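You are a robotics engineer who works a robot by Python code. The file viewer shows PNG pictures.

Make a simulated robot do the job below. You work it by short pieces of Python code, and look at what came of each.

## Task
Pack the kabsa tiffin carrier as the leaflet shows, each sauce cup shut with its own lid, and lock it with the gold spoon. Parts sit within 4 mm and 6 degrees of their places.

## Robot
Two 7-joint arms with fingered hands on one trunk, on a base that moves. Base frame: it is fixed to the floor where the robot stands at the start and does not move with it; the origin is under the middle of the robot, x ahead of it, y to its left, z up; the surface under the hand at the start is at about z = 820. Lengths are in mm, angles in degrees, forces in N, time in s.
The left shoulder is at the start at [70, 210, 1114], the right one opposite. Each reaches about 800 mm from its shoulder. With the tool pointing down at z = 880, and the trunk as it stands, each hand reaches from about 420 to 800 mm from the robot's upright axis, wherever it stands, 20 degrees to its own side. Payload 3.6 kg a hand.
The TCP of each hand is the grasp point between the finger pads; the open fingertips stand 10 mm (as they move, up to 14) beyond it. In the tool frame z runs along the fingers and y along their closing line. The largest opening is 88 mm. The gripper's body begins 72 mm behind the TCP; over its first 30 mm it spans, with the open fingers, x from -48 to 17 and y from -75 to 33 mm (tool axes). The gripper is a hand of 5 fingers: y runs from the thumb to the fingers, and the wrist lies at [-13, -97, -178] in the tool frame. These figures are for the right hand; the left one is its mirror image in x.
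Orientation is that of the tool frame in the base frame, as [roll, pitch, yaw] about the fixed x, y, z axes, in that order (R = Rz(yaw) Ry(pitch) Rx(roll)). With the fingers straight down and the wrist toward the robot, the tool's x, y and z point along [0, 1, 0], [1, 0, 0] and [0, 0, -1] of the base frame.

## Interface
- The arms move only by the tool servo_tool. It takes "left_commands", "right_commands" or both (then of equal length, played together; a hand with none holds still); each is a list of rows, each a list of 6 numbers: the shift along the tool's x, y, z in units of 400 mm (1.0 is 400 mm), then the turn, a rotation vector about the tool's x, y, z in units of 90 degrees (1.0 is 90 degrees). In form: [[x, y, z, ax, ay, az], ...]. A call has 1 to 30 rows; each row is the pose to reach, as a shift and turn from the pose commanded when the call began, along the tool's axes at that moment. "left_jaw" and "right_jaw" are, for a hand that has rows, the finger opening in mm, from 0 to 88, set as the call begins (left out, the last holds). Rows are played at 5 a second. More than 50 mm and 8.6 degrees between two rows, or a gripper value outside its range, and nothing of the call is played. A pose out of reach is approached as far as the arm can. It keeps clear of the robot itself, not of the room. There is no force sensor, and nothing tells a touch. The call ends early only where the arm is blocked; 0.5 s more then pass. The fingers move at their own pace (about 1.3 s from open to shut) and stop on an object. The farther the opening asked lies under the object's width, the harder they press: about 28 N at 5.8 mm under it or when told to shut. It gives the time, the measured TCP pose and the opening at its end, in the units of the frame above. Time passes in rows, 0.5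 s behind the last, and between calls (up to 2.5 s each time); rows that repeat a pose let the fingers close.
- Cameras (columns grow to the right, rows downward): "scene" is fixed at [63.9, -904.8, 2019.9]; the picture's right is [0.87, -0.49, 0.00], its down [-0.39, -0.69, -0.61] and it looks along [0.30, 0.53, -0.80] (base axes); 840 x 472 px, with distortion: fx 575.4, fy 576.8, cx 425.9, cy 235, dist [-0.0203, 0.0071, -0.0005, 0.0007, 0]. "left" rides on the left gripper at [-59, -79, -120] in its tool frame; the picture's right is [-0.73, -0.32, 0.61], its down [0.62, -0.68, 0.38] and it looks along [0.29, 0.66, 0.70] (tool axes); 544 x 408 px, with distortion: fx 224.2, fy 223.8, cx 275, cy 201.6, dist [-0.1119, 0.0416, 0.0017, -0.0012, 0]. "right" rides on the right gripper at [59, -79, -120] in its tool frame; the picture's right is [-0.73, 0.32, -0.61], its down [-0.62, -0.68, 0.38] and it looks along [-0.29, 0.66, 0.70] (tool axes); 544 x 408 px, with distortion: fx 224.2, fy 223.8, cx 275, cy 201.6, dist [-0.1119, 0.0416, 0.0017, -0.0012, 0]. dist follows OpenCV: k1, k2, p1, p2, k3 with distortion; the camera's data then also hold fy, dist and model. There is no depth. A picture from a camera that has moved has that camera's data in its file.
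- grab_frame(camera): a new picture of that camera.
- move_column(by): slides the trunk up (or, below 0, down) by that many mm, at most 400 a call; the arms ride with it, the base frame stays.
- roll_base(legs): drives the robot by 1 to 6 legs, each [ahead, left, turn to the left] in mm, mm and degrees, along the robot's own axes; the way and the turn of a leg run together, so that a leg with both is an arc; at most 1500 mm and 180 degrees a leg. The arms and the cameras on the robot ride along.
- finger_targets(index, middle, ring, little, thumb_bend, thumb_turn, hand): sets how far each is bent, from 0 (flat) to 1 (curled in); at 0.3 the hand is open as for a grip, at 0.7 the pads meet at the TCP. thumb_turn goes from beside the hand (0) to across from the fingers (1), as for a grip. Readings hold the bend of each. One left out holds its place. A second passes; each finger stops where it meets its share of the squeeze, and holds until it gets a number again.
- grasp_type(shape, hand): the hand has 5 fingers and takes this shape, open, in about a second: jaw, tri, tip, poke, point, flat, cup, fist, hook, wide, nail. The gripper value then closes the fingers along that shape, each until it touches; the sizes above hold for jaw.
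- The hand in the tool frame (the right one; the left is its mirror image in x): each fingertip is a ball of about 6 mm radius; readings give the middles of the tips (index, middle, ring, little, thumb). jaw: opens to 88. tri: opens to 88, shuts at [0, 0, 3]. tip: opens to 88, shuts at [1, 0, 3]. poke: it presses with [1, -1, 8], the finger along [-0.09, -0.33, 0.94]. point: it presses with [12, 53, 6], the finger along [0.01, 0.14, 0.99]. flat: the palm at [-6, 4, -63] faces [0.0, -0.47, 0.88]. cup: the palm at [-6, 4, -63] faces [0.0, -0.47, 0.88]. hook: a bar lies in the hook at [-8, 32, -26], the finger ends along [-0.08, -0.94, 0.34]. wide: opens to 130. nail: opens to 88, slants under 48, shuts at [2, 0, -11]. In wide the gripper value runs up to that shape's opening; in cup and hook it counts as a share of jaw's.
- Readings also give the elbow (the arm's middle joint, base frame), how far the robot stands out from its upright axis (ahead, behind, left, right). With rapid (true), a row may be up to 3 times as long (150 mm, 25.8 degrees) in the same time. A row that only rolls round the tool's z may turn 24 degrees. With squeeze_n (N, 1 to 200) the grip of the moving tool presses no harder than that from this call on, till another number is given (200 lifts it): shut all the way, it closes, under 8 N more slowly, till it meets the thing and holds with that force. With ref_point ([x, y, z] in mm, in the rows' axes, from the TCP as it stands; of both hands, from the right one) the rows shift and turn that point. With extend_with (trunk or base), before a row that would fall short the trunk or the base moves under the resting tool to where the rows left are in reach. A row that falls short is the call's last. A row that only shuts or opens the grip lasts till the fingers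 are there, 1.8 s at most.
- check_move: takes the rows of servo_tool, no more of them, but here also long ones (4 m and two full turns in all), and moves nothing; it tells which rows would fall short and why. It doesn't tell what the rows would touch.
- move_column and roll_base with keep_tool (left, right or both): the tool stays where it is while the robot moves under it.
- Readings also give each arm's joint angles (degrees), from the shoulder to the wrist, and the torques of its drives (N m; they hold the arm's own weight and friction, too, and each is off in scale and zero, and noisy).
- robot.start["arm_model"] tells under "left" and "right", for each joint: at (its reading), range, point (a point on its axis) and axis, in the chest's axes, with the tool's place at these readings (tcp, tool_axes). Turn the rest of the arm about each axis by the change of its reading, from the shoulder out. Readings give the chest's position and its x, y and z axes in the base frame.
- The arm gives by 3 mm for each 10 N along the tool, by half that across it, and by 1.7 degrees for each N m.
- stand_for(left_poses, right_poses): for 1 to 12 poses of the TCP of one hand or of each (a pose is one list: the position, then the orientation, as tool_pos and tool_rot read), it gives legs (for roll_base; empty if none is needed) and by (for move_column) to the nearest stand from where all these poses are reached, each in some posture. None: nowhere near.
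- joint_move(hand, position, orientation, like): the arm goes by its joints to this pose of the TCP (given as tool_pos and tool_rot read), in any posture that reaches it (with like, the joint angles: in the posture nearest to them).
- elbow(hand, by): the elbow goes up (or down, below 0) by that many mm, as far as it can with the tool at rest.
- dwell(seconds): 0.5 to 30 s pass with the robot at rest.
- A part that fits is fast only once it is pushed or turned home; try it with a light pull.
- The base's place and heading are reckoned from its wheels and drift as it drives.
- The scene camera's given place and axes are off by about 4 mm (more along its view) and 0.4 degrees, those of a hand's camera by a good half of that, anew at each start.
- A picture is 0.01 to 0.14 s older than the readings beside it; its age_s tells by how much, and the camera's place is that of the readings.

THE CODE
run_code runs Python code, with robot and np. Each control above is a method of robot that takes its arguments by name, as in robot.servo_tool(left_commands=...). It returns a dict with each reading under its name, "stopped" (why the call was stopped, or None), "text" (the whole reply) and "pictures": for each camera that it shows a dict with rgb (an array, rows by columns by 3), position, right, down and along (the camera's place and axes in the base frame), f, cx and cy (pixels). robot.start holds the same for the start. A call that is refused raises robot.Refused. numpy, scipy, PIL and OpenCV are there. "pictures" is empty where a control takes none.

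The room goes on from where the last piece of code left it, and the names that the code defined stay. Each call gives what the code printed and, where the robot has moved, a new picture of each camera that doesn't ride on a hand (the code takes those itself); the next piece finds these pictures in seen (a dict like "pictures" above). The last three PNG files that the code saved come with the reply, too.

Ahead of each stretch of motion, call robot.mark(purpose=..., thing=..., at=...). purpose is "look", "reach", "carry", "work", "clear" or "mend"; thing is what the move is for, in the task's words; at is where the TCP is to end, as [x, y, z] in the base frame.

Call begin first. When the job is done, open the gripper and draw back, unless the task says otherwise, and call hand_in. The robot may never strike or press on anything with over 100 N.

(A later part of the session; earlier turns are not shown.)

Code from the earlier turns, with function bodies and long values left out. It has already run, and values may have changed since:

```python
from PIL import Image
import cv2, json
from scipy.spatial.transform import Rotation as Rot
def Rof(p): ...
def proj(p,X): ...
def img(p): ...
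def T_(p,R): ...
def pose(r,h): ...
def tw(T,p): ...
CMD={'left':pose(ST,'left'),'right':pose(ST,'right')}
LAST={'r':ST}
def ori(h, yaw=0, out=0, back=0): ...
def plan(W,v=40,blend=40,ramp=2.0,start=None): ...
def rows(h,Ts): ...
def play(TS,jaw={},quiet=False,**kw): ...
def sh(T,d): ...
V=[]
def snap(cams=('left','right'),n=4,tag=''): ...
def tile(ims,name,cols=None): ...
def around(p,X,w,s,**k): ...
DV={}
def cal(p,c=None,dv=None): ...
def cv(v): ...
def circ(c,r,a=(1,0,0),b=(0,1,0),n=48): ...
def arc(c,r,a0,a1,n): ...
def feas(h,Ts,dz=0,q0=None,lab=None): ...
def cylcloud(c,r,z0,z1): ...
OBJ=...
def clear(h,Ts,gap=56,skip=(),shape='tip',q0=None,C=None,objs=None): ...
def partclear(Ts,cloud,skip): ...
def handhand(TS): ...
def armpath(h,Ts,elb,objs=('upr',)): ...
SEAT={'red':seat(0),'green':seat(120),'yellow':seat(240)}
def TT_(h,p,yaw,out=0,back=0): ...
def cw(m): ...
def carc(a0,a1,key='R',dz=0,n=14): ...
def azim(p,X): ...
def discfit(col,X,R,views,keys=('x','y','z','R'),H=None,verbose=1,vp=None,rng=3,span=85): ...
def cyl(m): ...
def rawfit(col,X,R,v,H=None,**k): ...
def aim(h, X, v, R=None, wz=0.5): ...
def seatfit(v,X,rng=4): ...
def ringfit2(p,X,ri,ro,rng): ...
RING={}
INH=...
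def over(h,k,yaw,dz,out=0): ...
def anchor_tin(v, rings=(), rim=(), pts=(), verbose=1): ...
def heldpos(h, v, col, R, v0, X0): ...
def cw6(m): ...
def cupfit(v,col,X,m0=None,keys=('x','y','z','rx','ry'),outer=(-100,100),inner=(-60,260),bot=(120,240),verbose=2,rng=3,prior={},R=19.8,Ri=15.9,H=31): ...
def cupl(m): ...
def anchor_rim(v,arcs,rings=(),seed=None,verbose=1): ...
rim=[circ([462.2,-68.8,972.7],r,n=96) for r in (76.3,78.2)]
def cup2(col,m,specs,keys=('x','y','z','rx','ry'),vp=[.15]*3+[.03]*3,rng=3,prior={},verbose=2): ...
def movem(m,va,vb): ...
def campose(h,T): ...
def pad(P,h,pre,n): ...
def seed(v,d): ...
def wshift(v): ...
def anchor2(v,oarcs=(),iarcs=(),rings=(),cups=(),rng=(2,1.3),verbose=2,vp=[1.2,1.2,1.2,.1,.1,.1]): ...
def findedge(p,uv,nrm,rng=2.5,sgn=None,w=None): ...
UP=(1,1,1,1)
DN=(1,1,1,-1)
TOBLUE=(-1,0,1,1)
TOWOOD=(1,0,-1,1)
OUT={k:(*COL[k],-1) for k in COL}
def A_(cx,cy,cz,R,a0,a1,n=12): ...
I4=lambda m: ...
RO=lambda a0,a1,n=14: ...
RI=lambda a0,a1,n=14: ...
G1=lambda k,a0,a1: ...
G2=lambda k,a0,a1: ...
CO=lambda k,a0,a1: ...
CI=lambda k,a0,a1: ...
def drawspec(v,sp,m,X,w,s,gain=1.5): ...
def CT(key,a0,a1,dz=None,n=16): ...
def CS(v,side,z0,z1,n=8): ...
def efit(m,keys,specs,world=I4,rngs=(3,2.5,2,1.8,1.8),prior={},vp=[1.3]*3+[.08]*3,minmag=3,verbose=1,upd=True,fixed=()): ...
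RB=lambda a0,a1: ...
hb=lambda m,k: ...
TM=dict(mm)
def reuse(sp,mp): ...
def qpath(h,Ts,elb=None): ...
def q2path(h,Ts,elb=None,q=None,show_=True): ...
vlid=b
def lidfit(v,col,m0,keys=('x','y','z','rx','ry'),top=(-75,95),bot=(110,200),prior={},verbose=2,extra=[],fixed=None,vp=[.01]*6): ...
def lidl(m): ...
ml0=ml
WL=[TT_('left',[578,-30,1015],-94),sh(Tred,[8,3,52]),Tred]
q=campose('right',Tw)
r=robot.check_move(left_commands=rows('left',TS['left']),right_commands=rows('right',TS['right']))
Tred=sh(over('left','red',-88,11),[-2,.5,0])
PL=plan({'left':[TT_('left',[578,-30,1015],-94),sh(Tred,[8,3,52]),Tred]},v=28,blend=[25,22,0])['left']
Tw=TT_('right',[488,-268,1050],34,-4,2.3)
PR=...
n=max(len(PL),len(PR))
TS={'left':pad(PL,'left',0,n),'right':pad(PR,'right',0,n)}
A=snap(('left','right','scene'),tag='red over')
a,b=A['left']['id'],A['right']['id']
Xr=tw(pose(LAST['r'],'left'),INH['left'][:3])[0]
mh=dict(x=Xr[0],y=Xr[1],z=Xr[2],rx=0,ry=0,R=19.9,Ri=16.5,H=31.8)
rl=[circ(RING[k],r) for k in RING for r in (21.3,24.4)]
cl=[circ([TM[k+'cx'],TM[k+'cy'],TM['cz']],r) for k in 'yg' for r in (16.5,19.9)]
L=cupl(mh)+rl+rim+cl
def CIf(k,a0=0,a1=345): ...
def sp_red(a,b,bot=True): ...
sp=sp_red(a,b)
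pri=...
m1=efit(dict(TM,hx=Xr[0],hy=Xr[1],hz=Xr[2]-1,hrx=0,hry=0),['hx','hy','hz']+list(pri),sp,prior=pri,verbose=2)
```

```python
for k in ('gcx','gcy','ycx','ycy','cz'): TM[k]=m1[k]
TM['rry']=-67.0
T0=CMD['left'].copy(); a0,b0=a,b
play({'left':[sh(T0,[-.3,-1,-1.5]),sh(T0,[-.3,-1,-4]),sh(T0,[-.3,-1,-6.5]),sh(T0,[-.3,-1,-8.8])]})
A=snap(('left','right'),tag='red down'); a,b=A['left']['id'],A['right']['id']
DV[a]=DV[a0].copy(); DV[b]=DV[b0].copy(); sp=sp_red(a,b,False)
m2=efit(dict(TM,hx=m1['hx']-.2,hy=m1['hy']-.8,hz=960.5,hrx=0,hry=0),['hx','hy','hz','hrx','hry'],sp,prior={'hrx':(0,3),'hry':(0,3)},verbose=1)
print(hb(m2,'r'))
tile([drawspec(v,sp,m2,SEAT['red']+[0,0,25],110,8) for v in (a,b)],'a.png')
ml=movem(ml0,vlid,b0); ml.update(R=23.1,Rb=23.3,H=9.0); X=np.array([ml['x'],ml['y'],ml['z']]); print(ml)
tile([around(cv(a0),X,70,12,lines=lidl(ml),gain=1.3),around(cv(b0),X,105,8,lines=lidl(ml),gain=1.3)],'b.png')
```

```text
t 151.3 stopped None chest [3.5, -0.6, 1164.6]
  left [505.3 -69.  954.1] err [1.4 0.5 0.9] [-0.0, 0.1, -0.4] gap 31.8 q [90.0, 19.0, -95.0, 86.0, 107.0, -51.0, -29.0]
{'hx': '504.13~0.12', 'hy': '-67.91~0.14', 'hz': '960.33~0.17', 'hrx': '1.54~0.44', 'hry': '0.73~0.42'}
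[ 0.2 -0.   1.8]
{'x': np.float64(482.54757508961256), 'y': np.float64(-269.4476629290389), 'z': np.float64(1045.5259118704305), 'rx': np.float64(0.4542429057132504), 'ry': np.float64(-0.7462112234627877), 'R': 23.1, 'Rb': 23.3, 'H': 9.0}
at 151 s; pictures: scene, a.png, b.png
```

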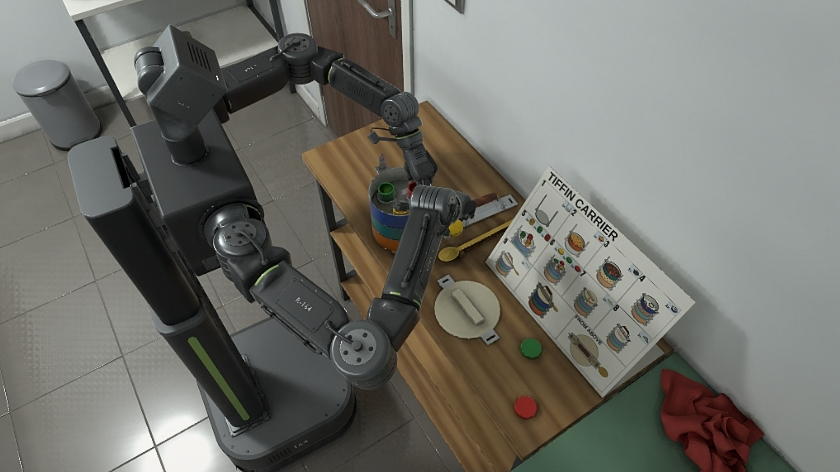

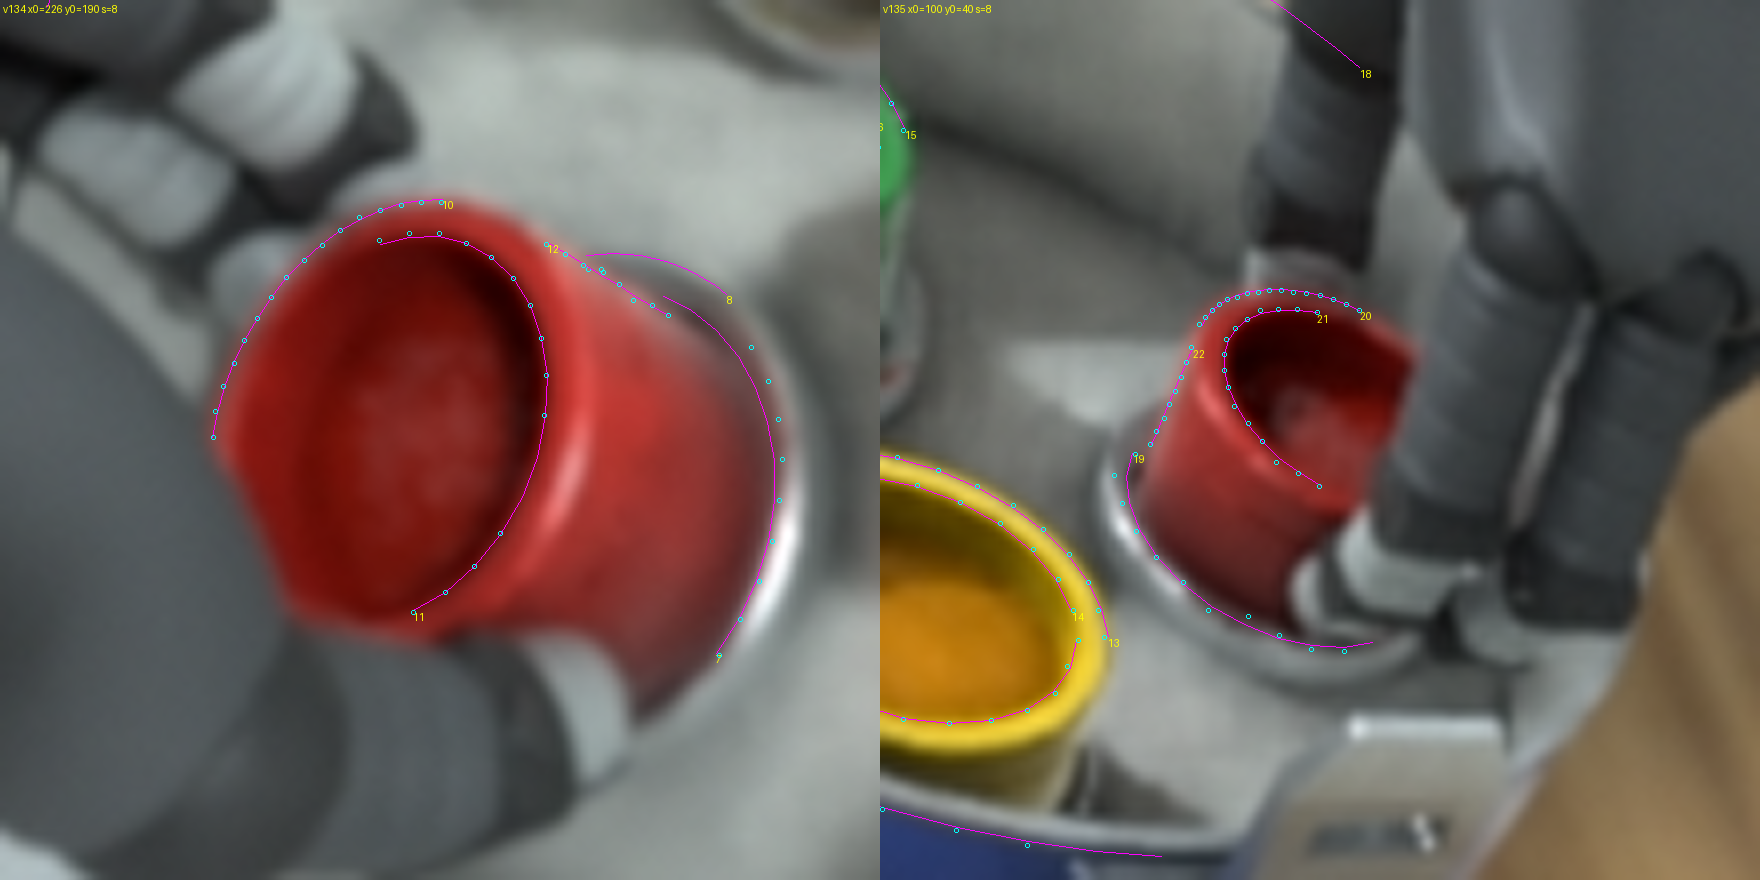

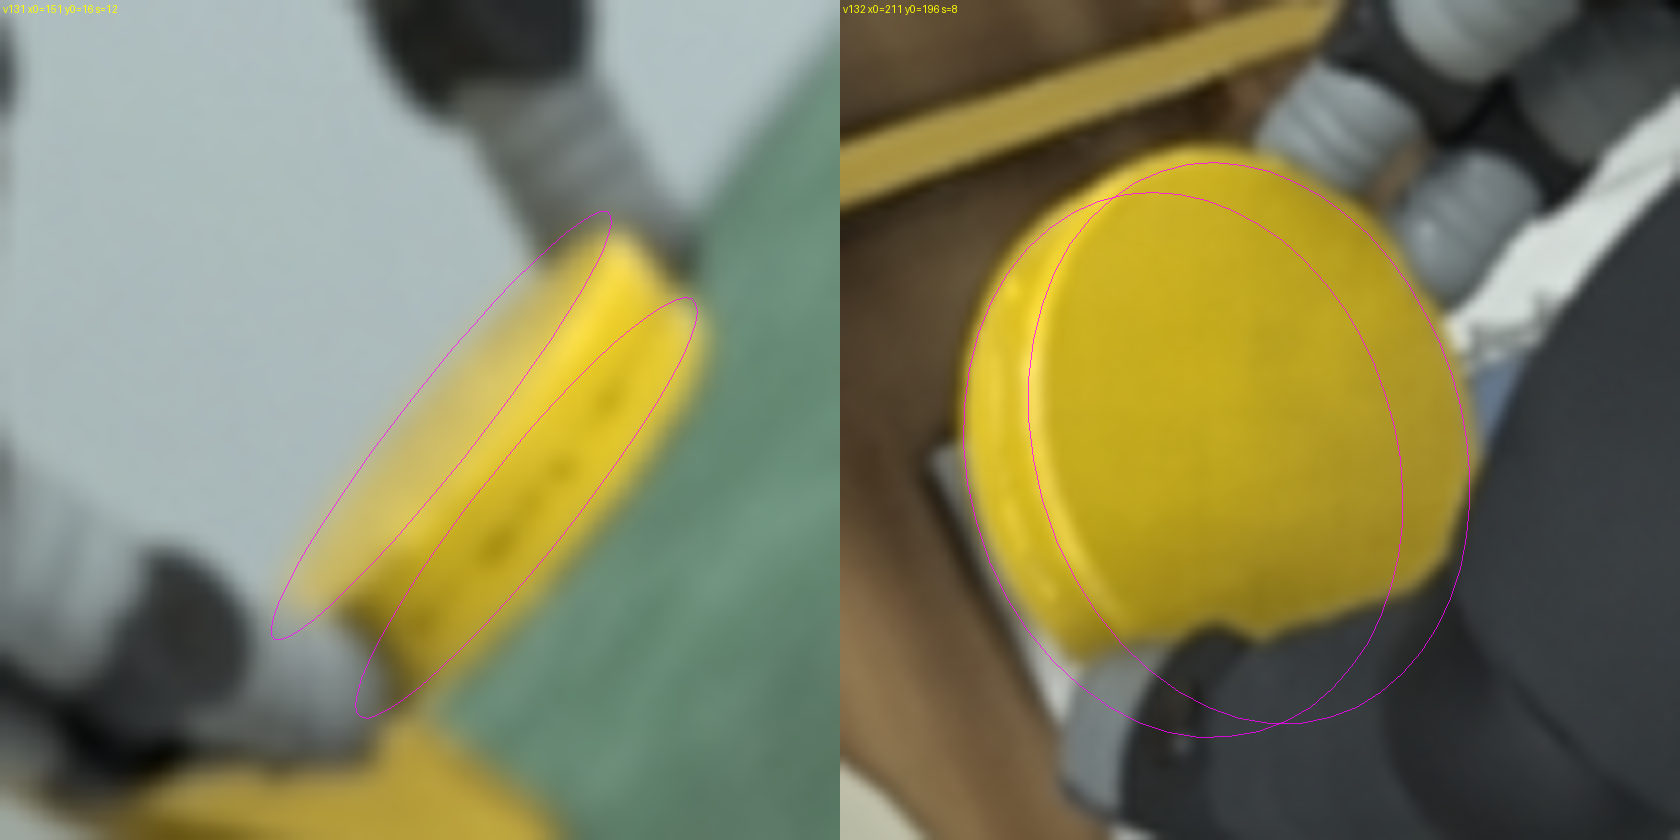

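```python
TM['rcx'],TM['rcy']=503.8,-67.4
az=azim(cv(a0),X)
ex=[(a0,carc(az-60,az+60),OUT['yellow'],.3),(a0,carc(az+130,az+240,'Rb',dz='H'),OUT['yellow'],.3)]
ml2,sp=lidfit(b0,'yellow',ml,keys=('x','y','z','rx','ry','R','H'),top=(-55,95),extra=ex,prior={'R':(23.1,.3),'H':(9,.5)})
tile([around(cv(a0),X,70,12,lines=lidl(ml2),gain=1.3),around(cv(b0),X,105,8,lines=lidl(ml2),gain=1.3)],'b.png')
def truepose(v,h):
    p=cv(v); p0=cal(V[v],None,np.zeros(6)); return T_(p['position'],Rof(p).T)@np.linalg.inv(T_(p0['position'],Rof(p0).T))@pose(V[v]['rd'],h)
LH=np.linalg.inv(truepose(b0,'right'))@cw6(ml2); print(LH[:3,3],LH[:3,2])
def lidpose(k,yaw,dz,LH,out=-4,back=2.3):
    R=ori('right',yaw,out,back); z=R@LH[:3,2]; ax_=np.cross(z,[0,0,1.]); R=Rot.from_rotvec(ax_).as_matrix()@R
    c=np.array([TM[k[0]+'cx'],TM[k[0]+'cy'],TM['cz']+9+dz]); return T_(c-R@LH[:3,3],R),np.degrees(ax_)
Ty,tl=lidpose('yellow',-10,6,LH); print(Ty[:3,3],tl)
OBJ['red']=cylcloud(SEAT['red'],19.8,930,960)
clear('right',[Ty,sh(Ty,[0,0,-13]),sh(Ty,[0,0,-16])],gap=52,shape='tri',skip=('yellow',))
for cam,yaw in (([425,90,1100],-45),([440,80,1110],-55),([450,70,1120],-60)):
    R=ori('left',yaw); Tp=T_(np.array(cam)-R@[-59,-79,-120],R); q=campose('left',Tp)
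    print(Tp[:3,3],[np.round(proj(q,SEAT[k]+[0,0,36])[0]).tolist() for k in SEAT],feas('left',[Tp],40))
    clear('left',[Tp],gap=52,shape='tri')
    handhand({'left':[Tp]*3,'right':[Ty,lidpose('green',28,0,LH)[0],lidpose('red',97,0,LH)[0]]})
```

```text
{'x': '483.80~0.18', 'y': '-268.14~0.20', 'z': '1044.79~0.22', 'rx': '-0.45~0.61', 'ry': '-2.31~0.55', 'R': '23.07~0.23', 'H': '8.91~0.38'}
0:v132:18:0.10 1:v132:14:0.01 2:v131:14:-0.01 3:v131:13:0.00
[ 1.3 -4.1  2. ] [-0.  0. -1.]
[ 446.6 -107.9  977.2] [ 1.7  1.  -0. ]
right 6:curl/upr 3:palm/upr 3:palm/upr
[522.6  75.9 980. ] [[351.0, 95.0], [434.0, 111.0], [436.0, 37.0]] 0:m36
left .
[84, 76, 62]
[533.6  49.1 990. ] [[341.0, 125.0], [427.0, 135.0], [411.0, 68.0]] 0:m36
left .
[85, 66, 36]
[ 540.6   31.1 1000. ] [[343.0, 145.0], [431.0, 154.0], [408.0, 87.0]] 0:m37
left .
[85, 64, 24]
at 151 s; pictures: b.png
```

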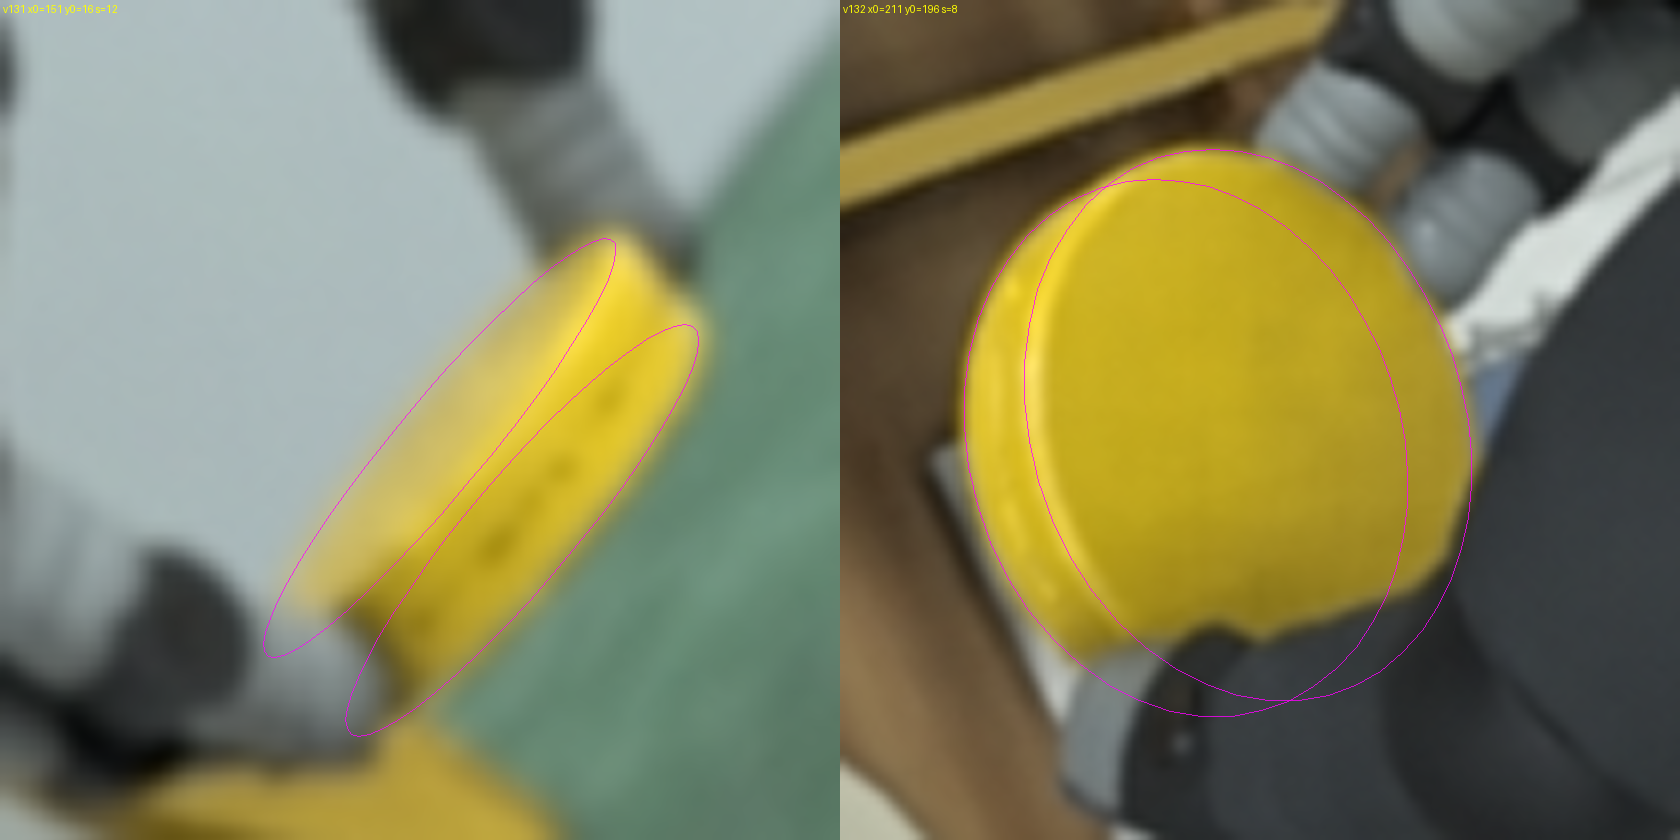

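```python
def lidat(k,R,dz,LH):
    c=np.array([TM[k[0]+'cx'],TM[k[0]+'cy'],TM['cz']+9+dz]); return T_(c-R@LH[:3,3],R)
LH[:3,3]=[1.2,-4.5,2.0]
for yaw in (-10,-4,2,8,14):
    Ty=lidat('yellow',ori('right',yaw,-4.8,1.3),-7,LH); print(yaw,end=' '); clear('right',[Ty],gap=54,shape='tri',skip=('yellow',)); clear('right',[Ty],gap=54,shape='tri',objs={'upr':OBJ['upr']})
Ty=lidat('yellow',ori('right',3,-4.8,1.3),7,LH); print(Ty[:3,3],(Ty@LH)[:3,2]*57.3)
R=ori('left',-45); PARK=T_(np.array([425,90,1105])-R@[-59,-79,-120],R)
T0=CMD['left'].copy()
PL=plan({'left':[sh(T0,[0,0,48]),TT_('left',[520,0,1020],-75),PARK]},v=40,blend=[22,30,0])['left']
PR=plan({'right':[TT_('right',[465,-180,1062],18,-4.8,1.3),sh(Ty,[0,4,70]),Ty]},v=30,blend=[40,30,0])['right']
n=len(PR)+2; print(len(PL),len(PR)); TS={'left':pad(PL,'left',0,n),'right':pad(PR,'right',2,n)}
handhand(TS); clear('left',TS['left'],gap=53,shape='tri',skip=('red',)); clear('right',TS['right'],gap=47,shape='tri',skip=('yellow',))
partclear(TS['right'],tw(LH,cylcloud([0,0],23.3,-9,0)),('yellow',)); armpath('left',PL,1085); armpath('right',PR,1085); q2path('right',PR)
r=robot.check_move(left_commands=rows('left',TS['left']),right_commands=rows('right',TS['right'])); print(r['text'][:100])
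```

```text
-10 right 6:palm/upr
right 6:palm/upr
-4 right 8:thumb/blue
right 8:palm/upr
2 right 6:thumb/blue
right 10:palm/upr
8 right 5:thumb/blue
right 13:palm/upr
14 right 3:thumb/blue
right 15:curl/upr
[ 447.4 -106.8  978.3] [-0.4  2.3 57.3]
10 10
[133, 129, 149, 158, 155, 146, 140, 136, 110, 102, 103, 104]
left 8:middle/blue 14:middle/blue . . . . . . . . . .
right . . . . . . . . . . 14:thumb/blue 11:thumb/blue
86:upr 86:upr 79:upr 60:upr 37:upr 27:upr 27:upr 24:upr 32:upr 29:blue 13:blue 12:blue
left 1085 76 96 121 141 148 147 146 146 147 147
right 1085 217 207 197 191 188 187 180 157 139 133
75/m17 72/m14 68/m8 62/m2 57/m0 50/m0 42/m0 41/m0 41/m1 41/m1 end [107, 41, -110, 133, 54, -80, 93]
every row is in reach
left fingertips at the last pose, as now bent (base frame): [[534.0, 56.0, 982
at 151 s; pictures: scene
```

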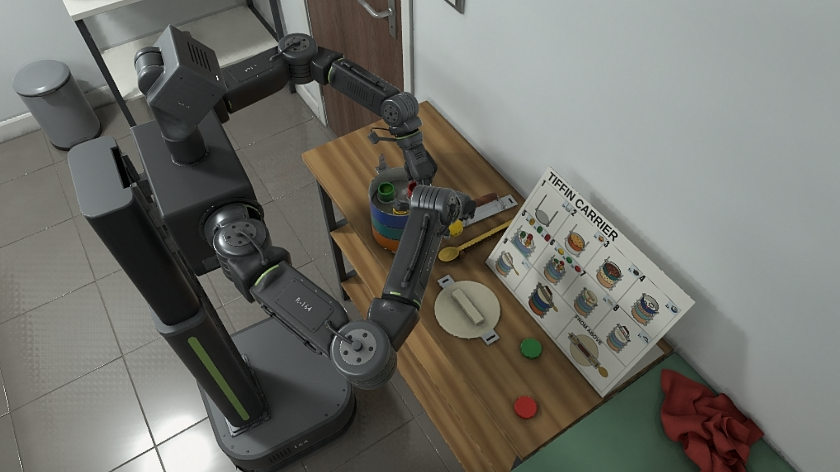

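```python
Ty=lidat('yellow',ori('right',3,-3,1.2),7,LH); print(Ty[:3,3],(Ty@LH)[:3,2]*57.3)
PR=plan({'right':[TT_('right',[465,-180,1062],18,-3,1.2),sh(Ty,[0,5,70]),Ty]},v=30,blend=[40,30,0])['right']
n=len(PR)+2; TS={'left':pad(PL,'left',0,n),'right':pad(PR,'right',2,n)}
clear('right',TS['right'],gap=47,shape='tri',skip=('yellow',))
robot.mark(purpose='clear',thing='red sauce cup',at=PARK[:3,3].round(1).tolist())
play({'left':[T0]*2},jaw={'left':50},quiet=True)
robot.mark(purpose='carry',thing='yellow lid',at=Ty[:3,3].round(1).tolist())
play(TS)
A=snap(('left','right'),tag='ylid over'); a,b=A['left']['id'],A['right']['id']
Tl_=pose(LAST['r'],'right')@LH
def m_of(T,**k):
    z=T[:3,2]; return dict(x=T[0,3],y=T[1,3],z=T[2,3],ry=np.degrees(np.arctan2(z[0],z[2])),rx=np.degrees(-np.arcsin(z[1])),**k)
ml=m_of(Tl_,R=23.1,Rb=23.3,H=9.0)
cl=[circ([TM[k+'cx'],TM[k+'cy'],TM['cz']],r) for k in 'ygr' for r in (16.5,19.9)]
L=lidl(ml)+rim+cl
around(cv(a),[462,-68,955],240,5,gain=1.6,lines=L).save('a.png')
around(cv(b),[455,-78,960],300,4,gain=1.6,lines=L).save('b.png')
```

```text
[ 447.4 -106.8  978.3] [-0.3  0.5 57.3]
right . . . . . . . . . . 14:curl/upr 11:thumb/blue
t 156.9 stopped None chest [3.3, -0.1, 1162.8]
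  left [523.7  76.  984.8] err [ 1.1  0.1 -0.2] [-0.35, -0.07, -0.1] gap 52.2 q [104.0, 43.0, -106.0, 109.0, 81.0, -45.0, 26.0]
  right [ 446.7 -106.1  975.5] err [-0.7  0.7 -2.8] [-0.19, -0.21, 0.17] gap 36.6 q [116.0, 39.0, -119.0, 134.0, 56.0, -73.0, 98.0]
at 157 s; pictures: scene, a.png, b.png
```

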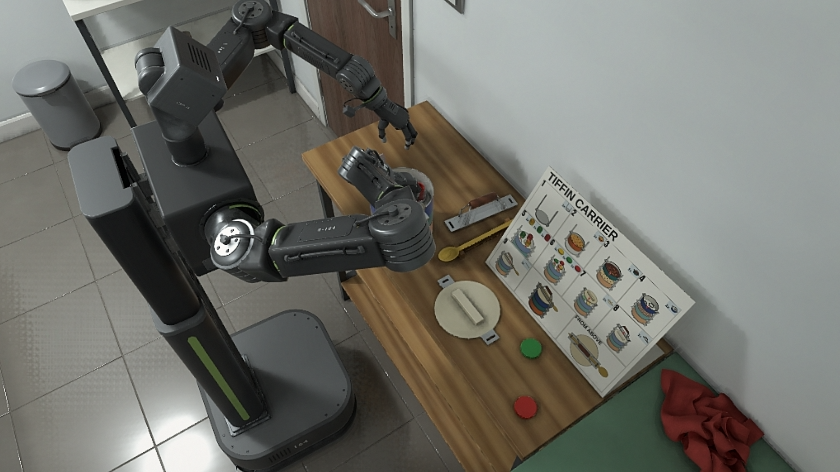

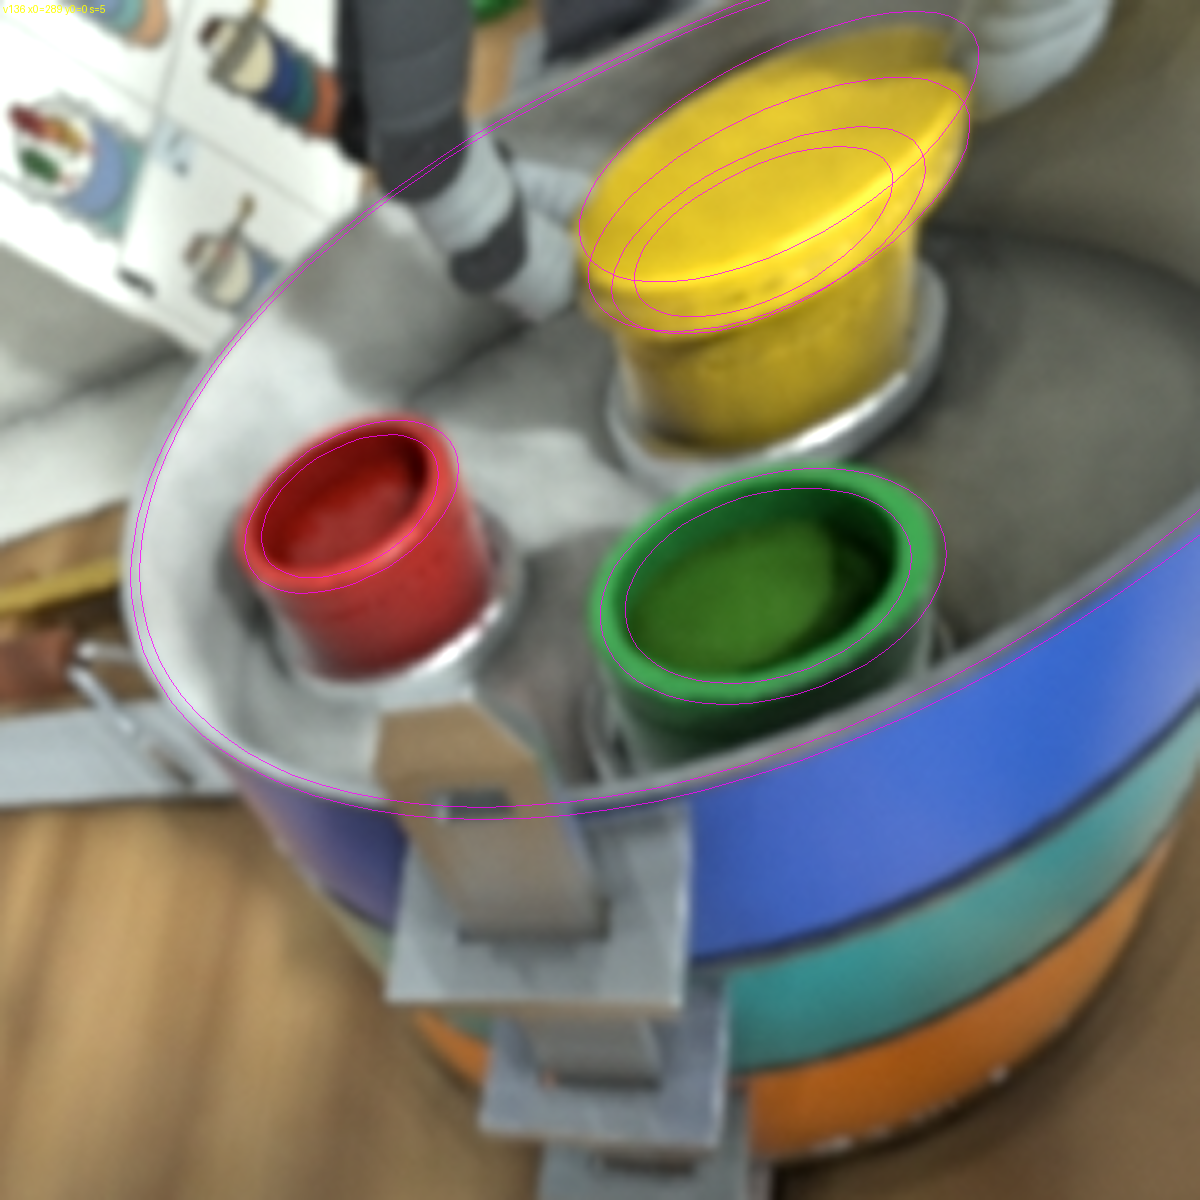

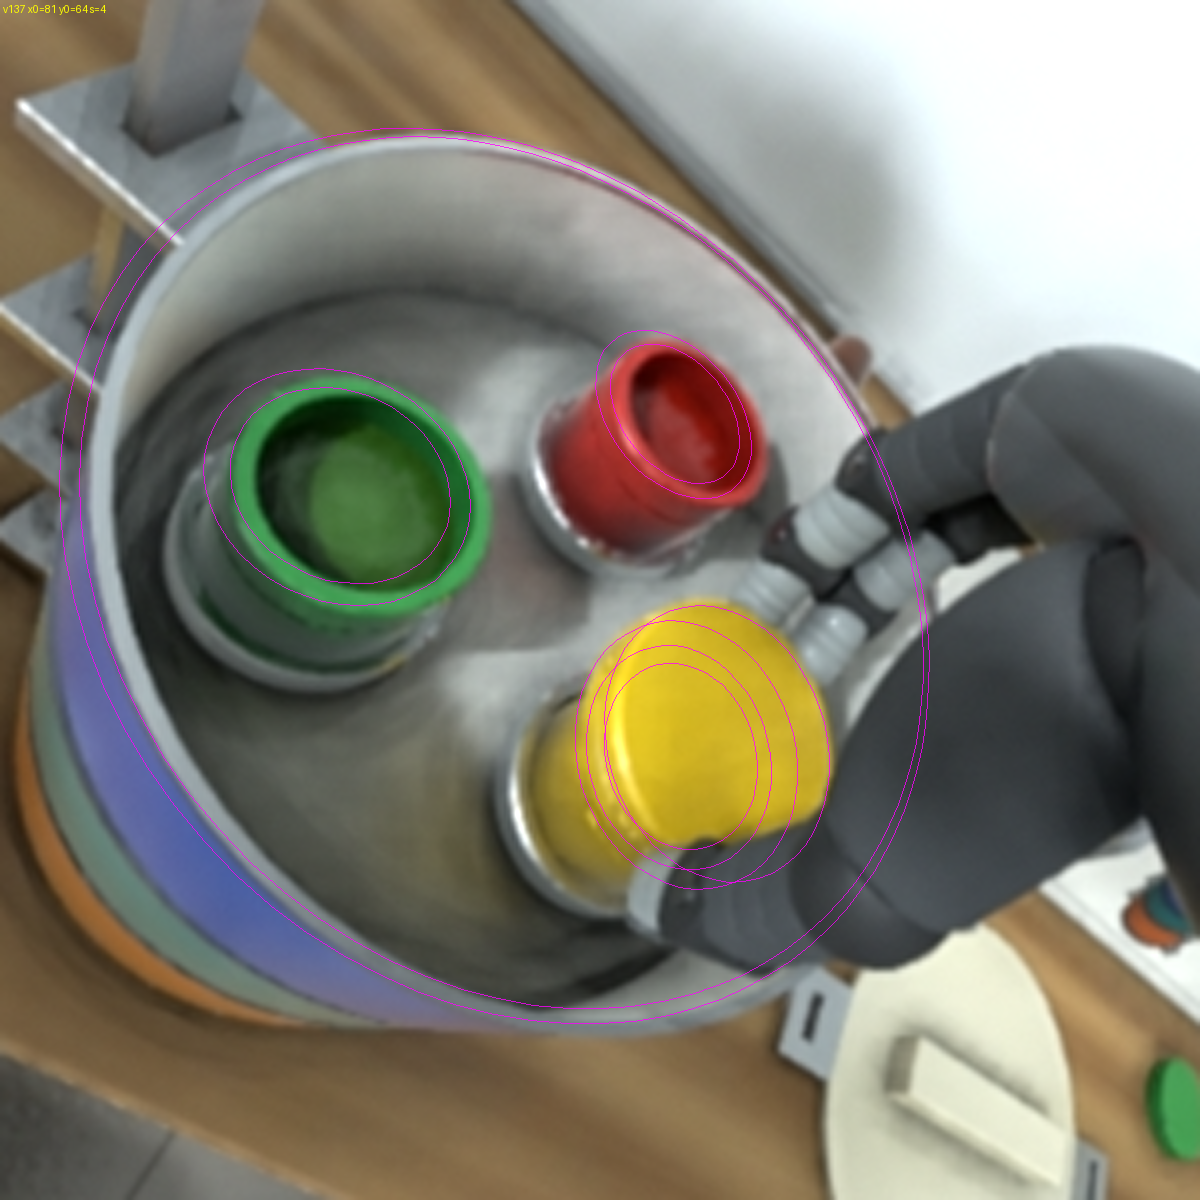

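```python
def cupspec(v,k,col,outer=(-95,95),inner=(-250,-110)):
    az=azim(cv(v),[TM[k+'cx'],TM[k+'cy'],960]); s=[]
    if outer: s.append((v,CO(k,az+outer[0],az+outer[1]),OUT[col],.25))
    if inner: s.append((v,A_(k+'cx',k+'cy','cz','cRi',az+inner[0],az+inner[1],24),UP,.25))
    return s
def coarse(v,sp,m,rng=5,step=1):
    # grid search over the camera's shift for the strongest signed edges
    p0=cal(V[v],None,np.zeros(6)); I=cv2.GaussianBlur(img(p0).astype(np.float32),(0,0),.8); best=(-1e9,)
    pts=[(fn(m),w) for vv,fn,w,sg in sp if vv==v and w is not None and len(w)==4]
    X=np.concatenate([q[0][0] for q in pts]); Tn=np.concatenate([q[0][1] for q in pts]); Wt=np.concatenate([np.tile(np.array(q[1][:3])*q[1][3]/np.linalg.norm(q[1][:3]),(len(q[0][0]),1)) for q in pts])
    uv=proj(p0,X); tt=proj(p0,X+.3*Tn)-uv; tt/=np.linalg.norm(tt,axis=1,keepdims=True); n=np.c_[-tt[:,1],tt[:,0]]
    g=np.arange(-rng,rng+.1,step)
    for d in np.array(np.meshgrid(g,g,g)).reshape(3,-1).T:
        uv=proj(p0,X-d).astype(np.float32); f=lambda q:cv2.remap(I,q[None,:,0].astype(np.float32),q[None,:,1].astype(np.float32),cv2.INTER_LINEAR)[0]
        sc=np.tanh(((f(uv+n)-f(uv-n))*Wt).sum(1)/40).sum()-.15*d@d
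        if sc>best[0]: best=(sc,d)
    seed(v,best[1]); return best[1]
def LT(key,a0,a1,dz=None,n=16):
    def f(m):
        X,Tn=arc([0,0,-m[dz] if dz else 0],m[key],a0,a1,n); T=cw6(dict(x=m['hx'],y=m['hy'],z=m['hz'],rx=m['hrx'],ry=m['hry'])); return tw(T,X),Tn@T[:3,:3].T
    return f
def KS(v,k,side,z0,z1,n=8):
    def f(m):
        C=np.array([m[k+'cx'],m[k+'cy'],m['cz']]); c=cv(v)['position']-C
        an=np.arctan2(c[1],c[0])+side*np.arccos(m['cR']/np.hypot(c[0],c[1]))
        return C+np.array([[m['cR']*np.cos(an),m['cR']*np.sin(an),-z] for z in np.linspace(z0,z1,n)]),np.tile([0,0,1.*side],(n,1))
    return f
TM.update(lR=23.1,lRb=23.3,lH=9.0)
def sp_y(a,b):
    an=cupspec(a,'g','green',inner=(-300,-60))+cupspec(a,'r','red')+cupspec(b,'g','green',inner=(-300,-60))+cupspec(b,'r','red')+[(a,RB(110,160),TOBLUE,.3),(b,RB(150,215),TOBLUE,.3),(b,RI(110,200),UP,.3),(a,KS(a,'y',1,10,20),OUT['yellow'],.3),(b,G1('y',100,190),UP,.4)]
    az=azim(cv(b),SEAT['yellow']); aa=azim(cv(a),SEAT['yellow'])
    ld=[(b,LT('lR',az-55,az+95),OUT['yellow'],.25),(a,LT('lR',aa-40,aa+95),OUT['yellow'],.25),(a,LT('lRb',aa-125,aa-85,'lH',6),OUT['yellow'],.3),(a,LT('lRb',aa+90,aa+120,'lH',6),OUT['yellow'],.3),(b,LT('lRb',az+95,az+130,'lH',6),OUT['yellow'],.3)]
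    return an,ld
an,ld=sp_y(a,b)
print(coarse(a,an,TM),coarse(b,an,TM))
pri={'rcx':(503.8,.6),'rcy':(-67.4,.6)}
m1=efit(TM,list(pri),an,prior=pri,verbose=2,vp=[2.5]*3+[.1]*3); TM.update(rcx=m1['rcx'],rcy=m1['rcy'])
def hm(T): o=m_of(T); return {'h'+k:v for k,v in o.items()}
m0=dict(TM,**hm(truepose(b,'right')@LH)); print({k:round(m0[k],1) for k in ('hx','hy','hz','hrx','hry')})
m1=efit(m0,['hx','hy','hz','hrx','hry'],ld,prior={'hrx':(m0['hrx'],1.5),'hry':(m0['hry'],1.5)},fixed=(a,b),verbose=2)
def loff(m,k): return tw(cw6(dict(x=m['hx'],y=m['hy'],z=m['hz'],rx=m['hrx'],ry=m['hry'])),[0,0,-m['lH']])[0]-[m[k+'cx'],m[k+'cy'],m['cz']]
print(loff(m0,'y'),loff(m1,'y'))
tile([drawspec(a,an+ld,m1,SEAT['yellow']+[0,0,35],110,8,gain=1.2),drawspec(b,an+ld,m1,SEAT['yellow']+[0,0,35],110,8,gain=1.2)],'a.png')
tile([drawspec(a,an+ld,m1,[462,-68,955],225,4),drawspec(b,an+ld,m1,[455,-78,960],300,3)],'b.png')
```

```text
[-1.  0. -2.] [-1.  3. -1.]
{'rcx': '503.86~0.20', 'rcy': '-67.82~0.16'}
0:v136:16:0.04 1:v136:24:-0.09 2:v136:16:0.10 3:v136:24:0.04 4:v137:16:-0.02 5:v137:24:-0.23 6:v137:16:0.07 7:v137:23:0.02 8:v136:10:0.09 9:v137:9:0.34 10:v137:14:-0.64 11:v136:8:-0.46 12:v137:11:-0.21
136 [-0.04, -0.1, -0.07] [-1.6  0.4 -1.2]
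137 [0.06, 0.03, -0.05] [-1.   3.2 -1. ]
{'hx': np.float64(441.3), 'hy': np.float64(-102.0), 'hz': np.float64(972.5), 'hrx': np.float64(-0.8), 'hry': np.float64(-0.5)}
{'hx': '441.74~0.11', 'hy': '-101.93~0.14', 'hz': '973.36~0.18', 'hrx': '1.33~0.58', 'hry': '-0.29~0.52'}
0:v137:15:-0.00 1:v136:16:0.26 2:v136:6:0.10 3:v136:6:0.22 4:v137:6:-0.00
[-1.5  3.8  3.4] [-1.1  4.3  4.2]
at 157 s; pictures: a.png, b.png
```

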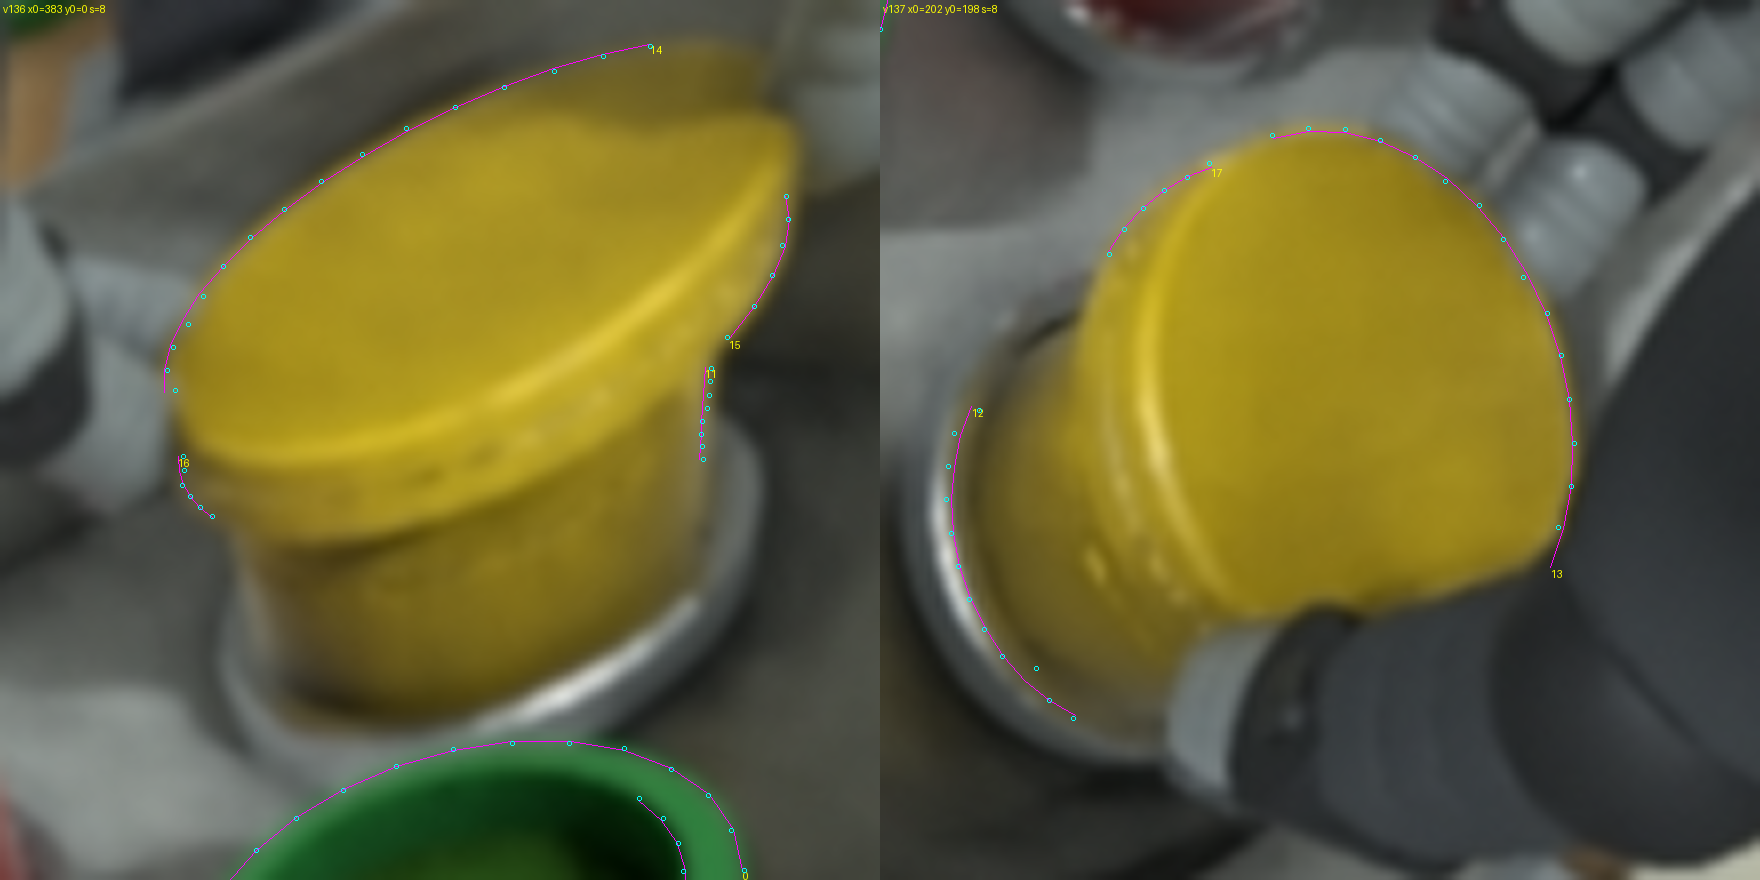

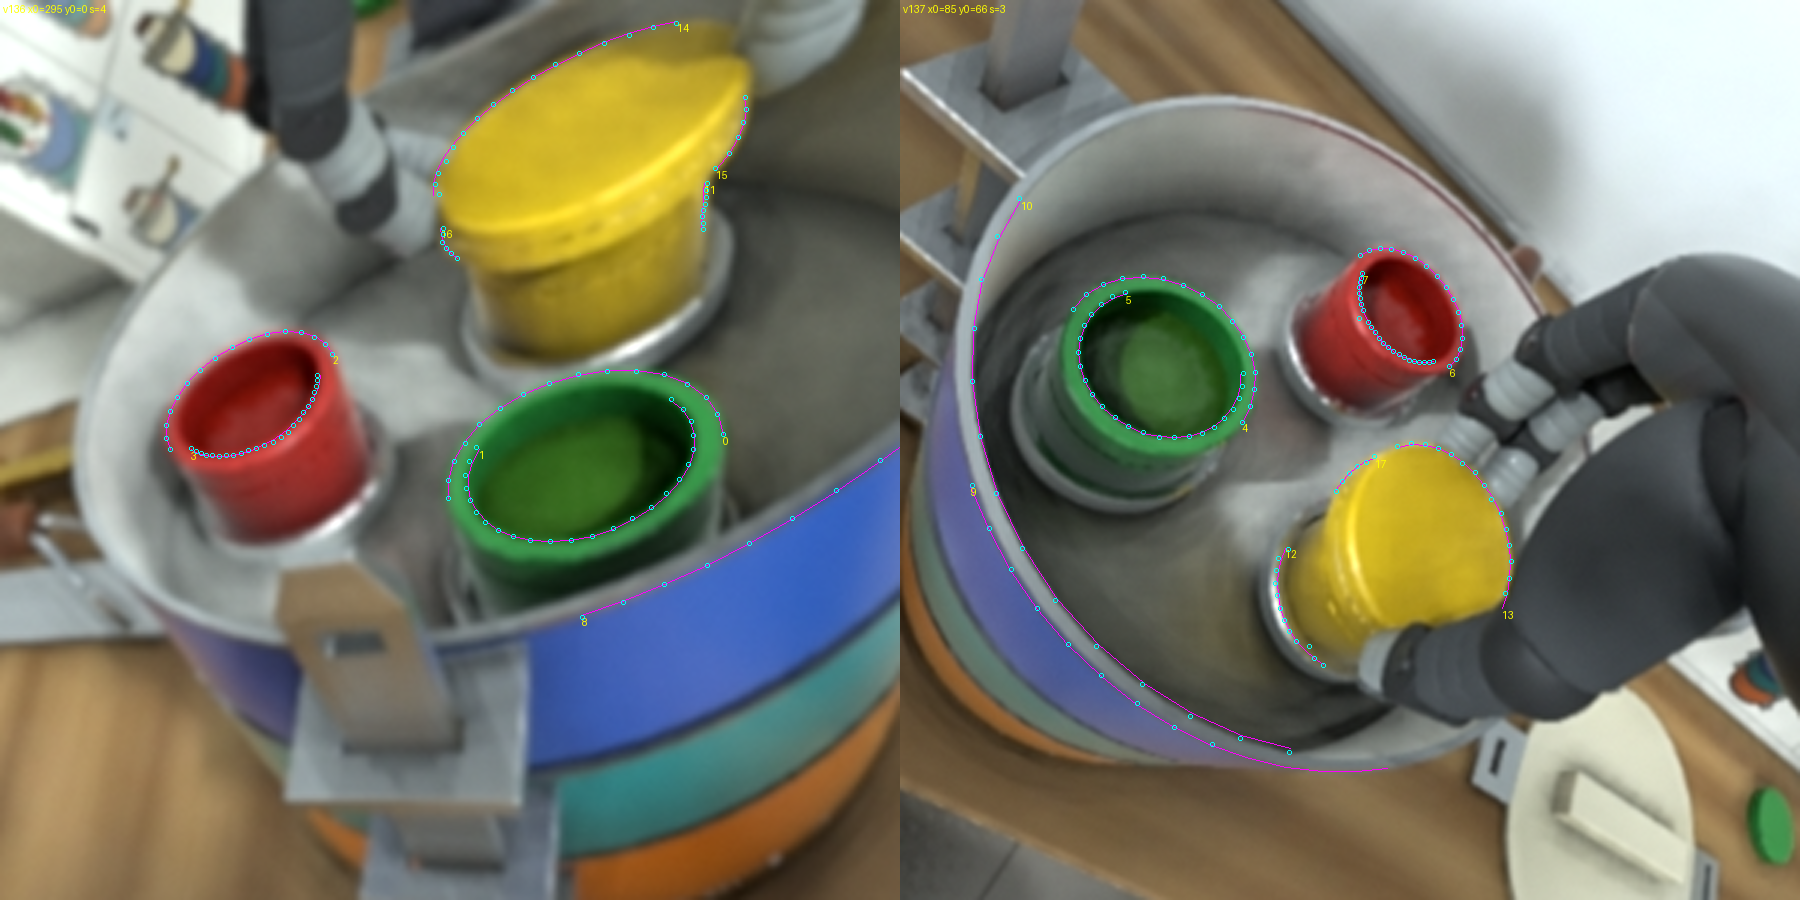

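```python
def lidmeas(spf,k,col,prev,show_=True,prior_t=1.5):
    global a,b,A,mL
    a0,b0=a,b; A=snap(('left','right'),tag=col+' lid'); a,b=A['left']['id'],A['right']['id']
    DV[a]=DV[a0].copy(); DV[b]=DV[b0].copy(); an,ld=spf(a,b); coarse(b,an,TM,4)
    efit(TM,[],an,verbose=0,vp=[2.5]*3+[.1]*3); print('shift',wshift(a),wshift(b))
    m0=dict(TM,**hm(truepose(b,'right')@LH))
    mL=efit(m0,['hx','hy','hz','hrx','hry'],ld,prior={'hrx':(m0['hrx'],prior_t),'hry':(m0['hry'],prior_t)},fixed=(a,b),verbose=1)
    print('rigid',loff(m0,k),'fit',loff(mL,k),'true TCP - cmd',truepose(b,'right')[:3,3]-CMD['right'][:3,3])
    if show_: tile([drawspec(v,an+ld,mL,SEAT[col]+[0,0,30],110,8,gain=1.2) for v in (a,b)],'a.png')
LH=np.linalg.inv(truepose(b,'right'))@cw6(dict(x=m1['hx'],y=m1['hy'],z=m1['hz']-.3,rx=.3,ry=-.4))
T0=CMD['right'].copy()
play({'right':[sh(T0,[.8,-3,-.3]),sh(T0,[1.2,-4.3,-1.2])]})
lidmeas(sp_y,'y','yellow',None)
```

```text
t 157.7 stopped None chest [3.3, -0.1, 1162.8]
  right [ 447.5 -110.2  975.3] err [-1.1  0.9 -1.8] [-0.19, -0.21, 0.17] gap 36.6 q [116.0, 40.0, -119.0, 134.0, 56.0, -72.0, 97.0]
shift [-1.6  0.3 -1.4] [-1.   2.4 -1.3]
{'hx': '442.77~0.12', 'hy': '-106.82~0.15', 'hz': '971.40~0.19', 'hrx': '-0.62~0.62', 'hry': '-0.53~0.57'}
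rigid [-0.2 -0.8  3.4] fit [-0.  -0.9  2.3] true TCP - cmd [-1.9  3.4 -3. ]
at 158 s; pictures: scene, a.png
```

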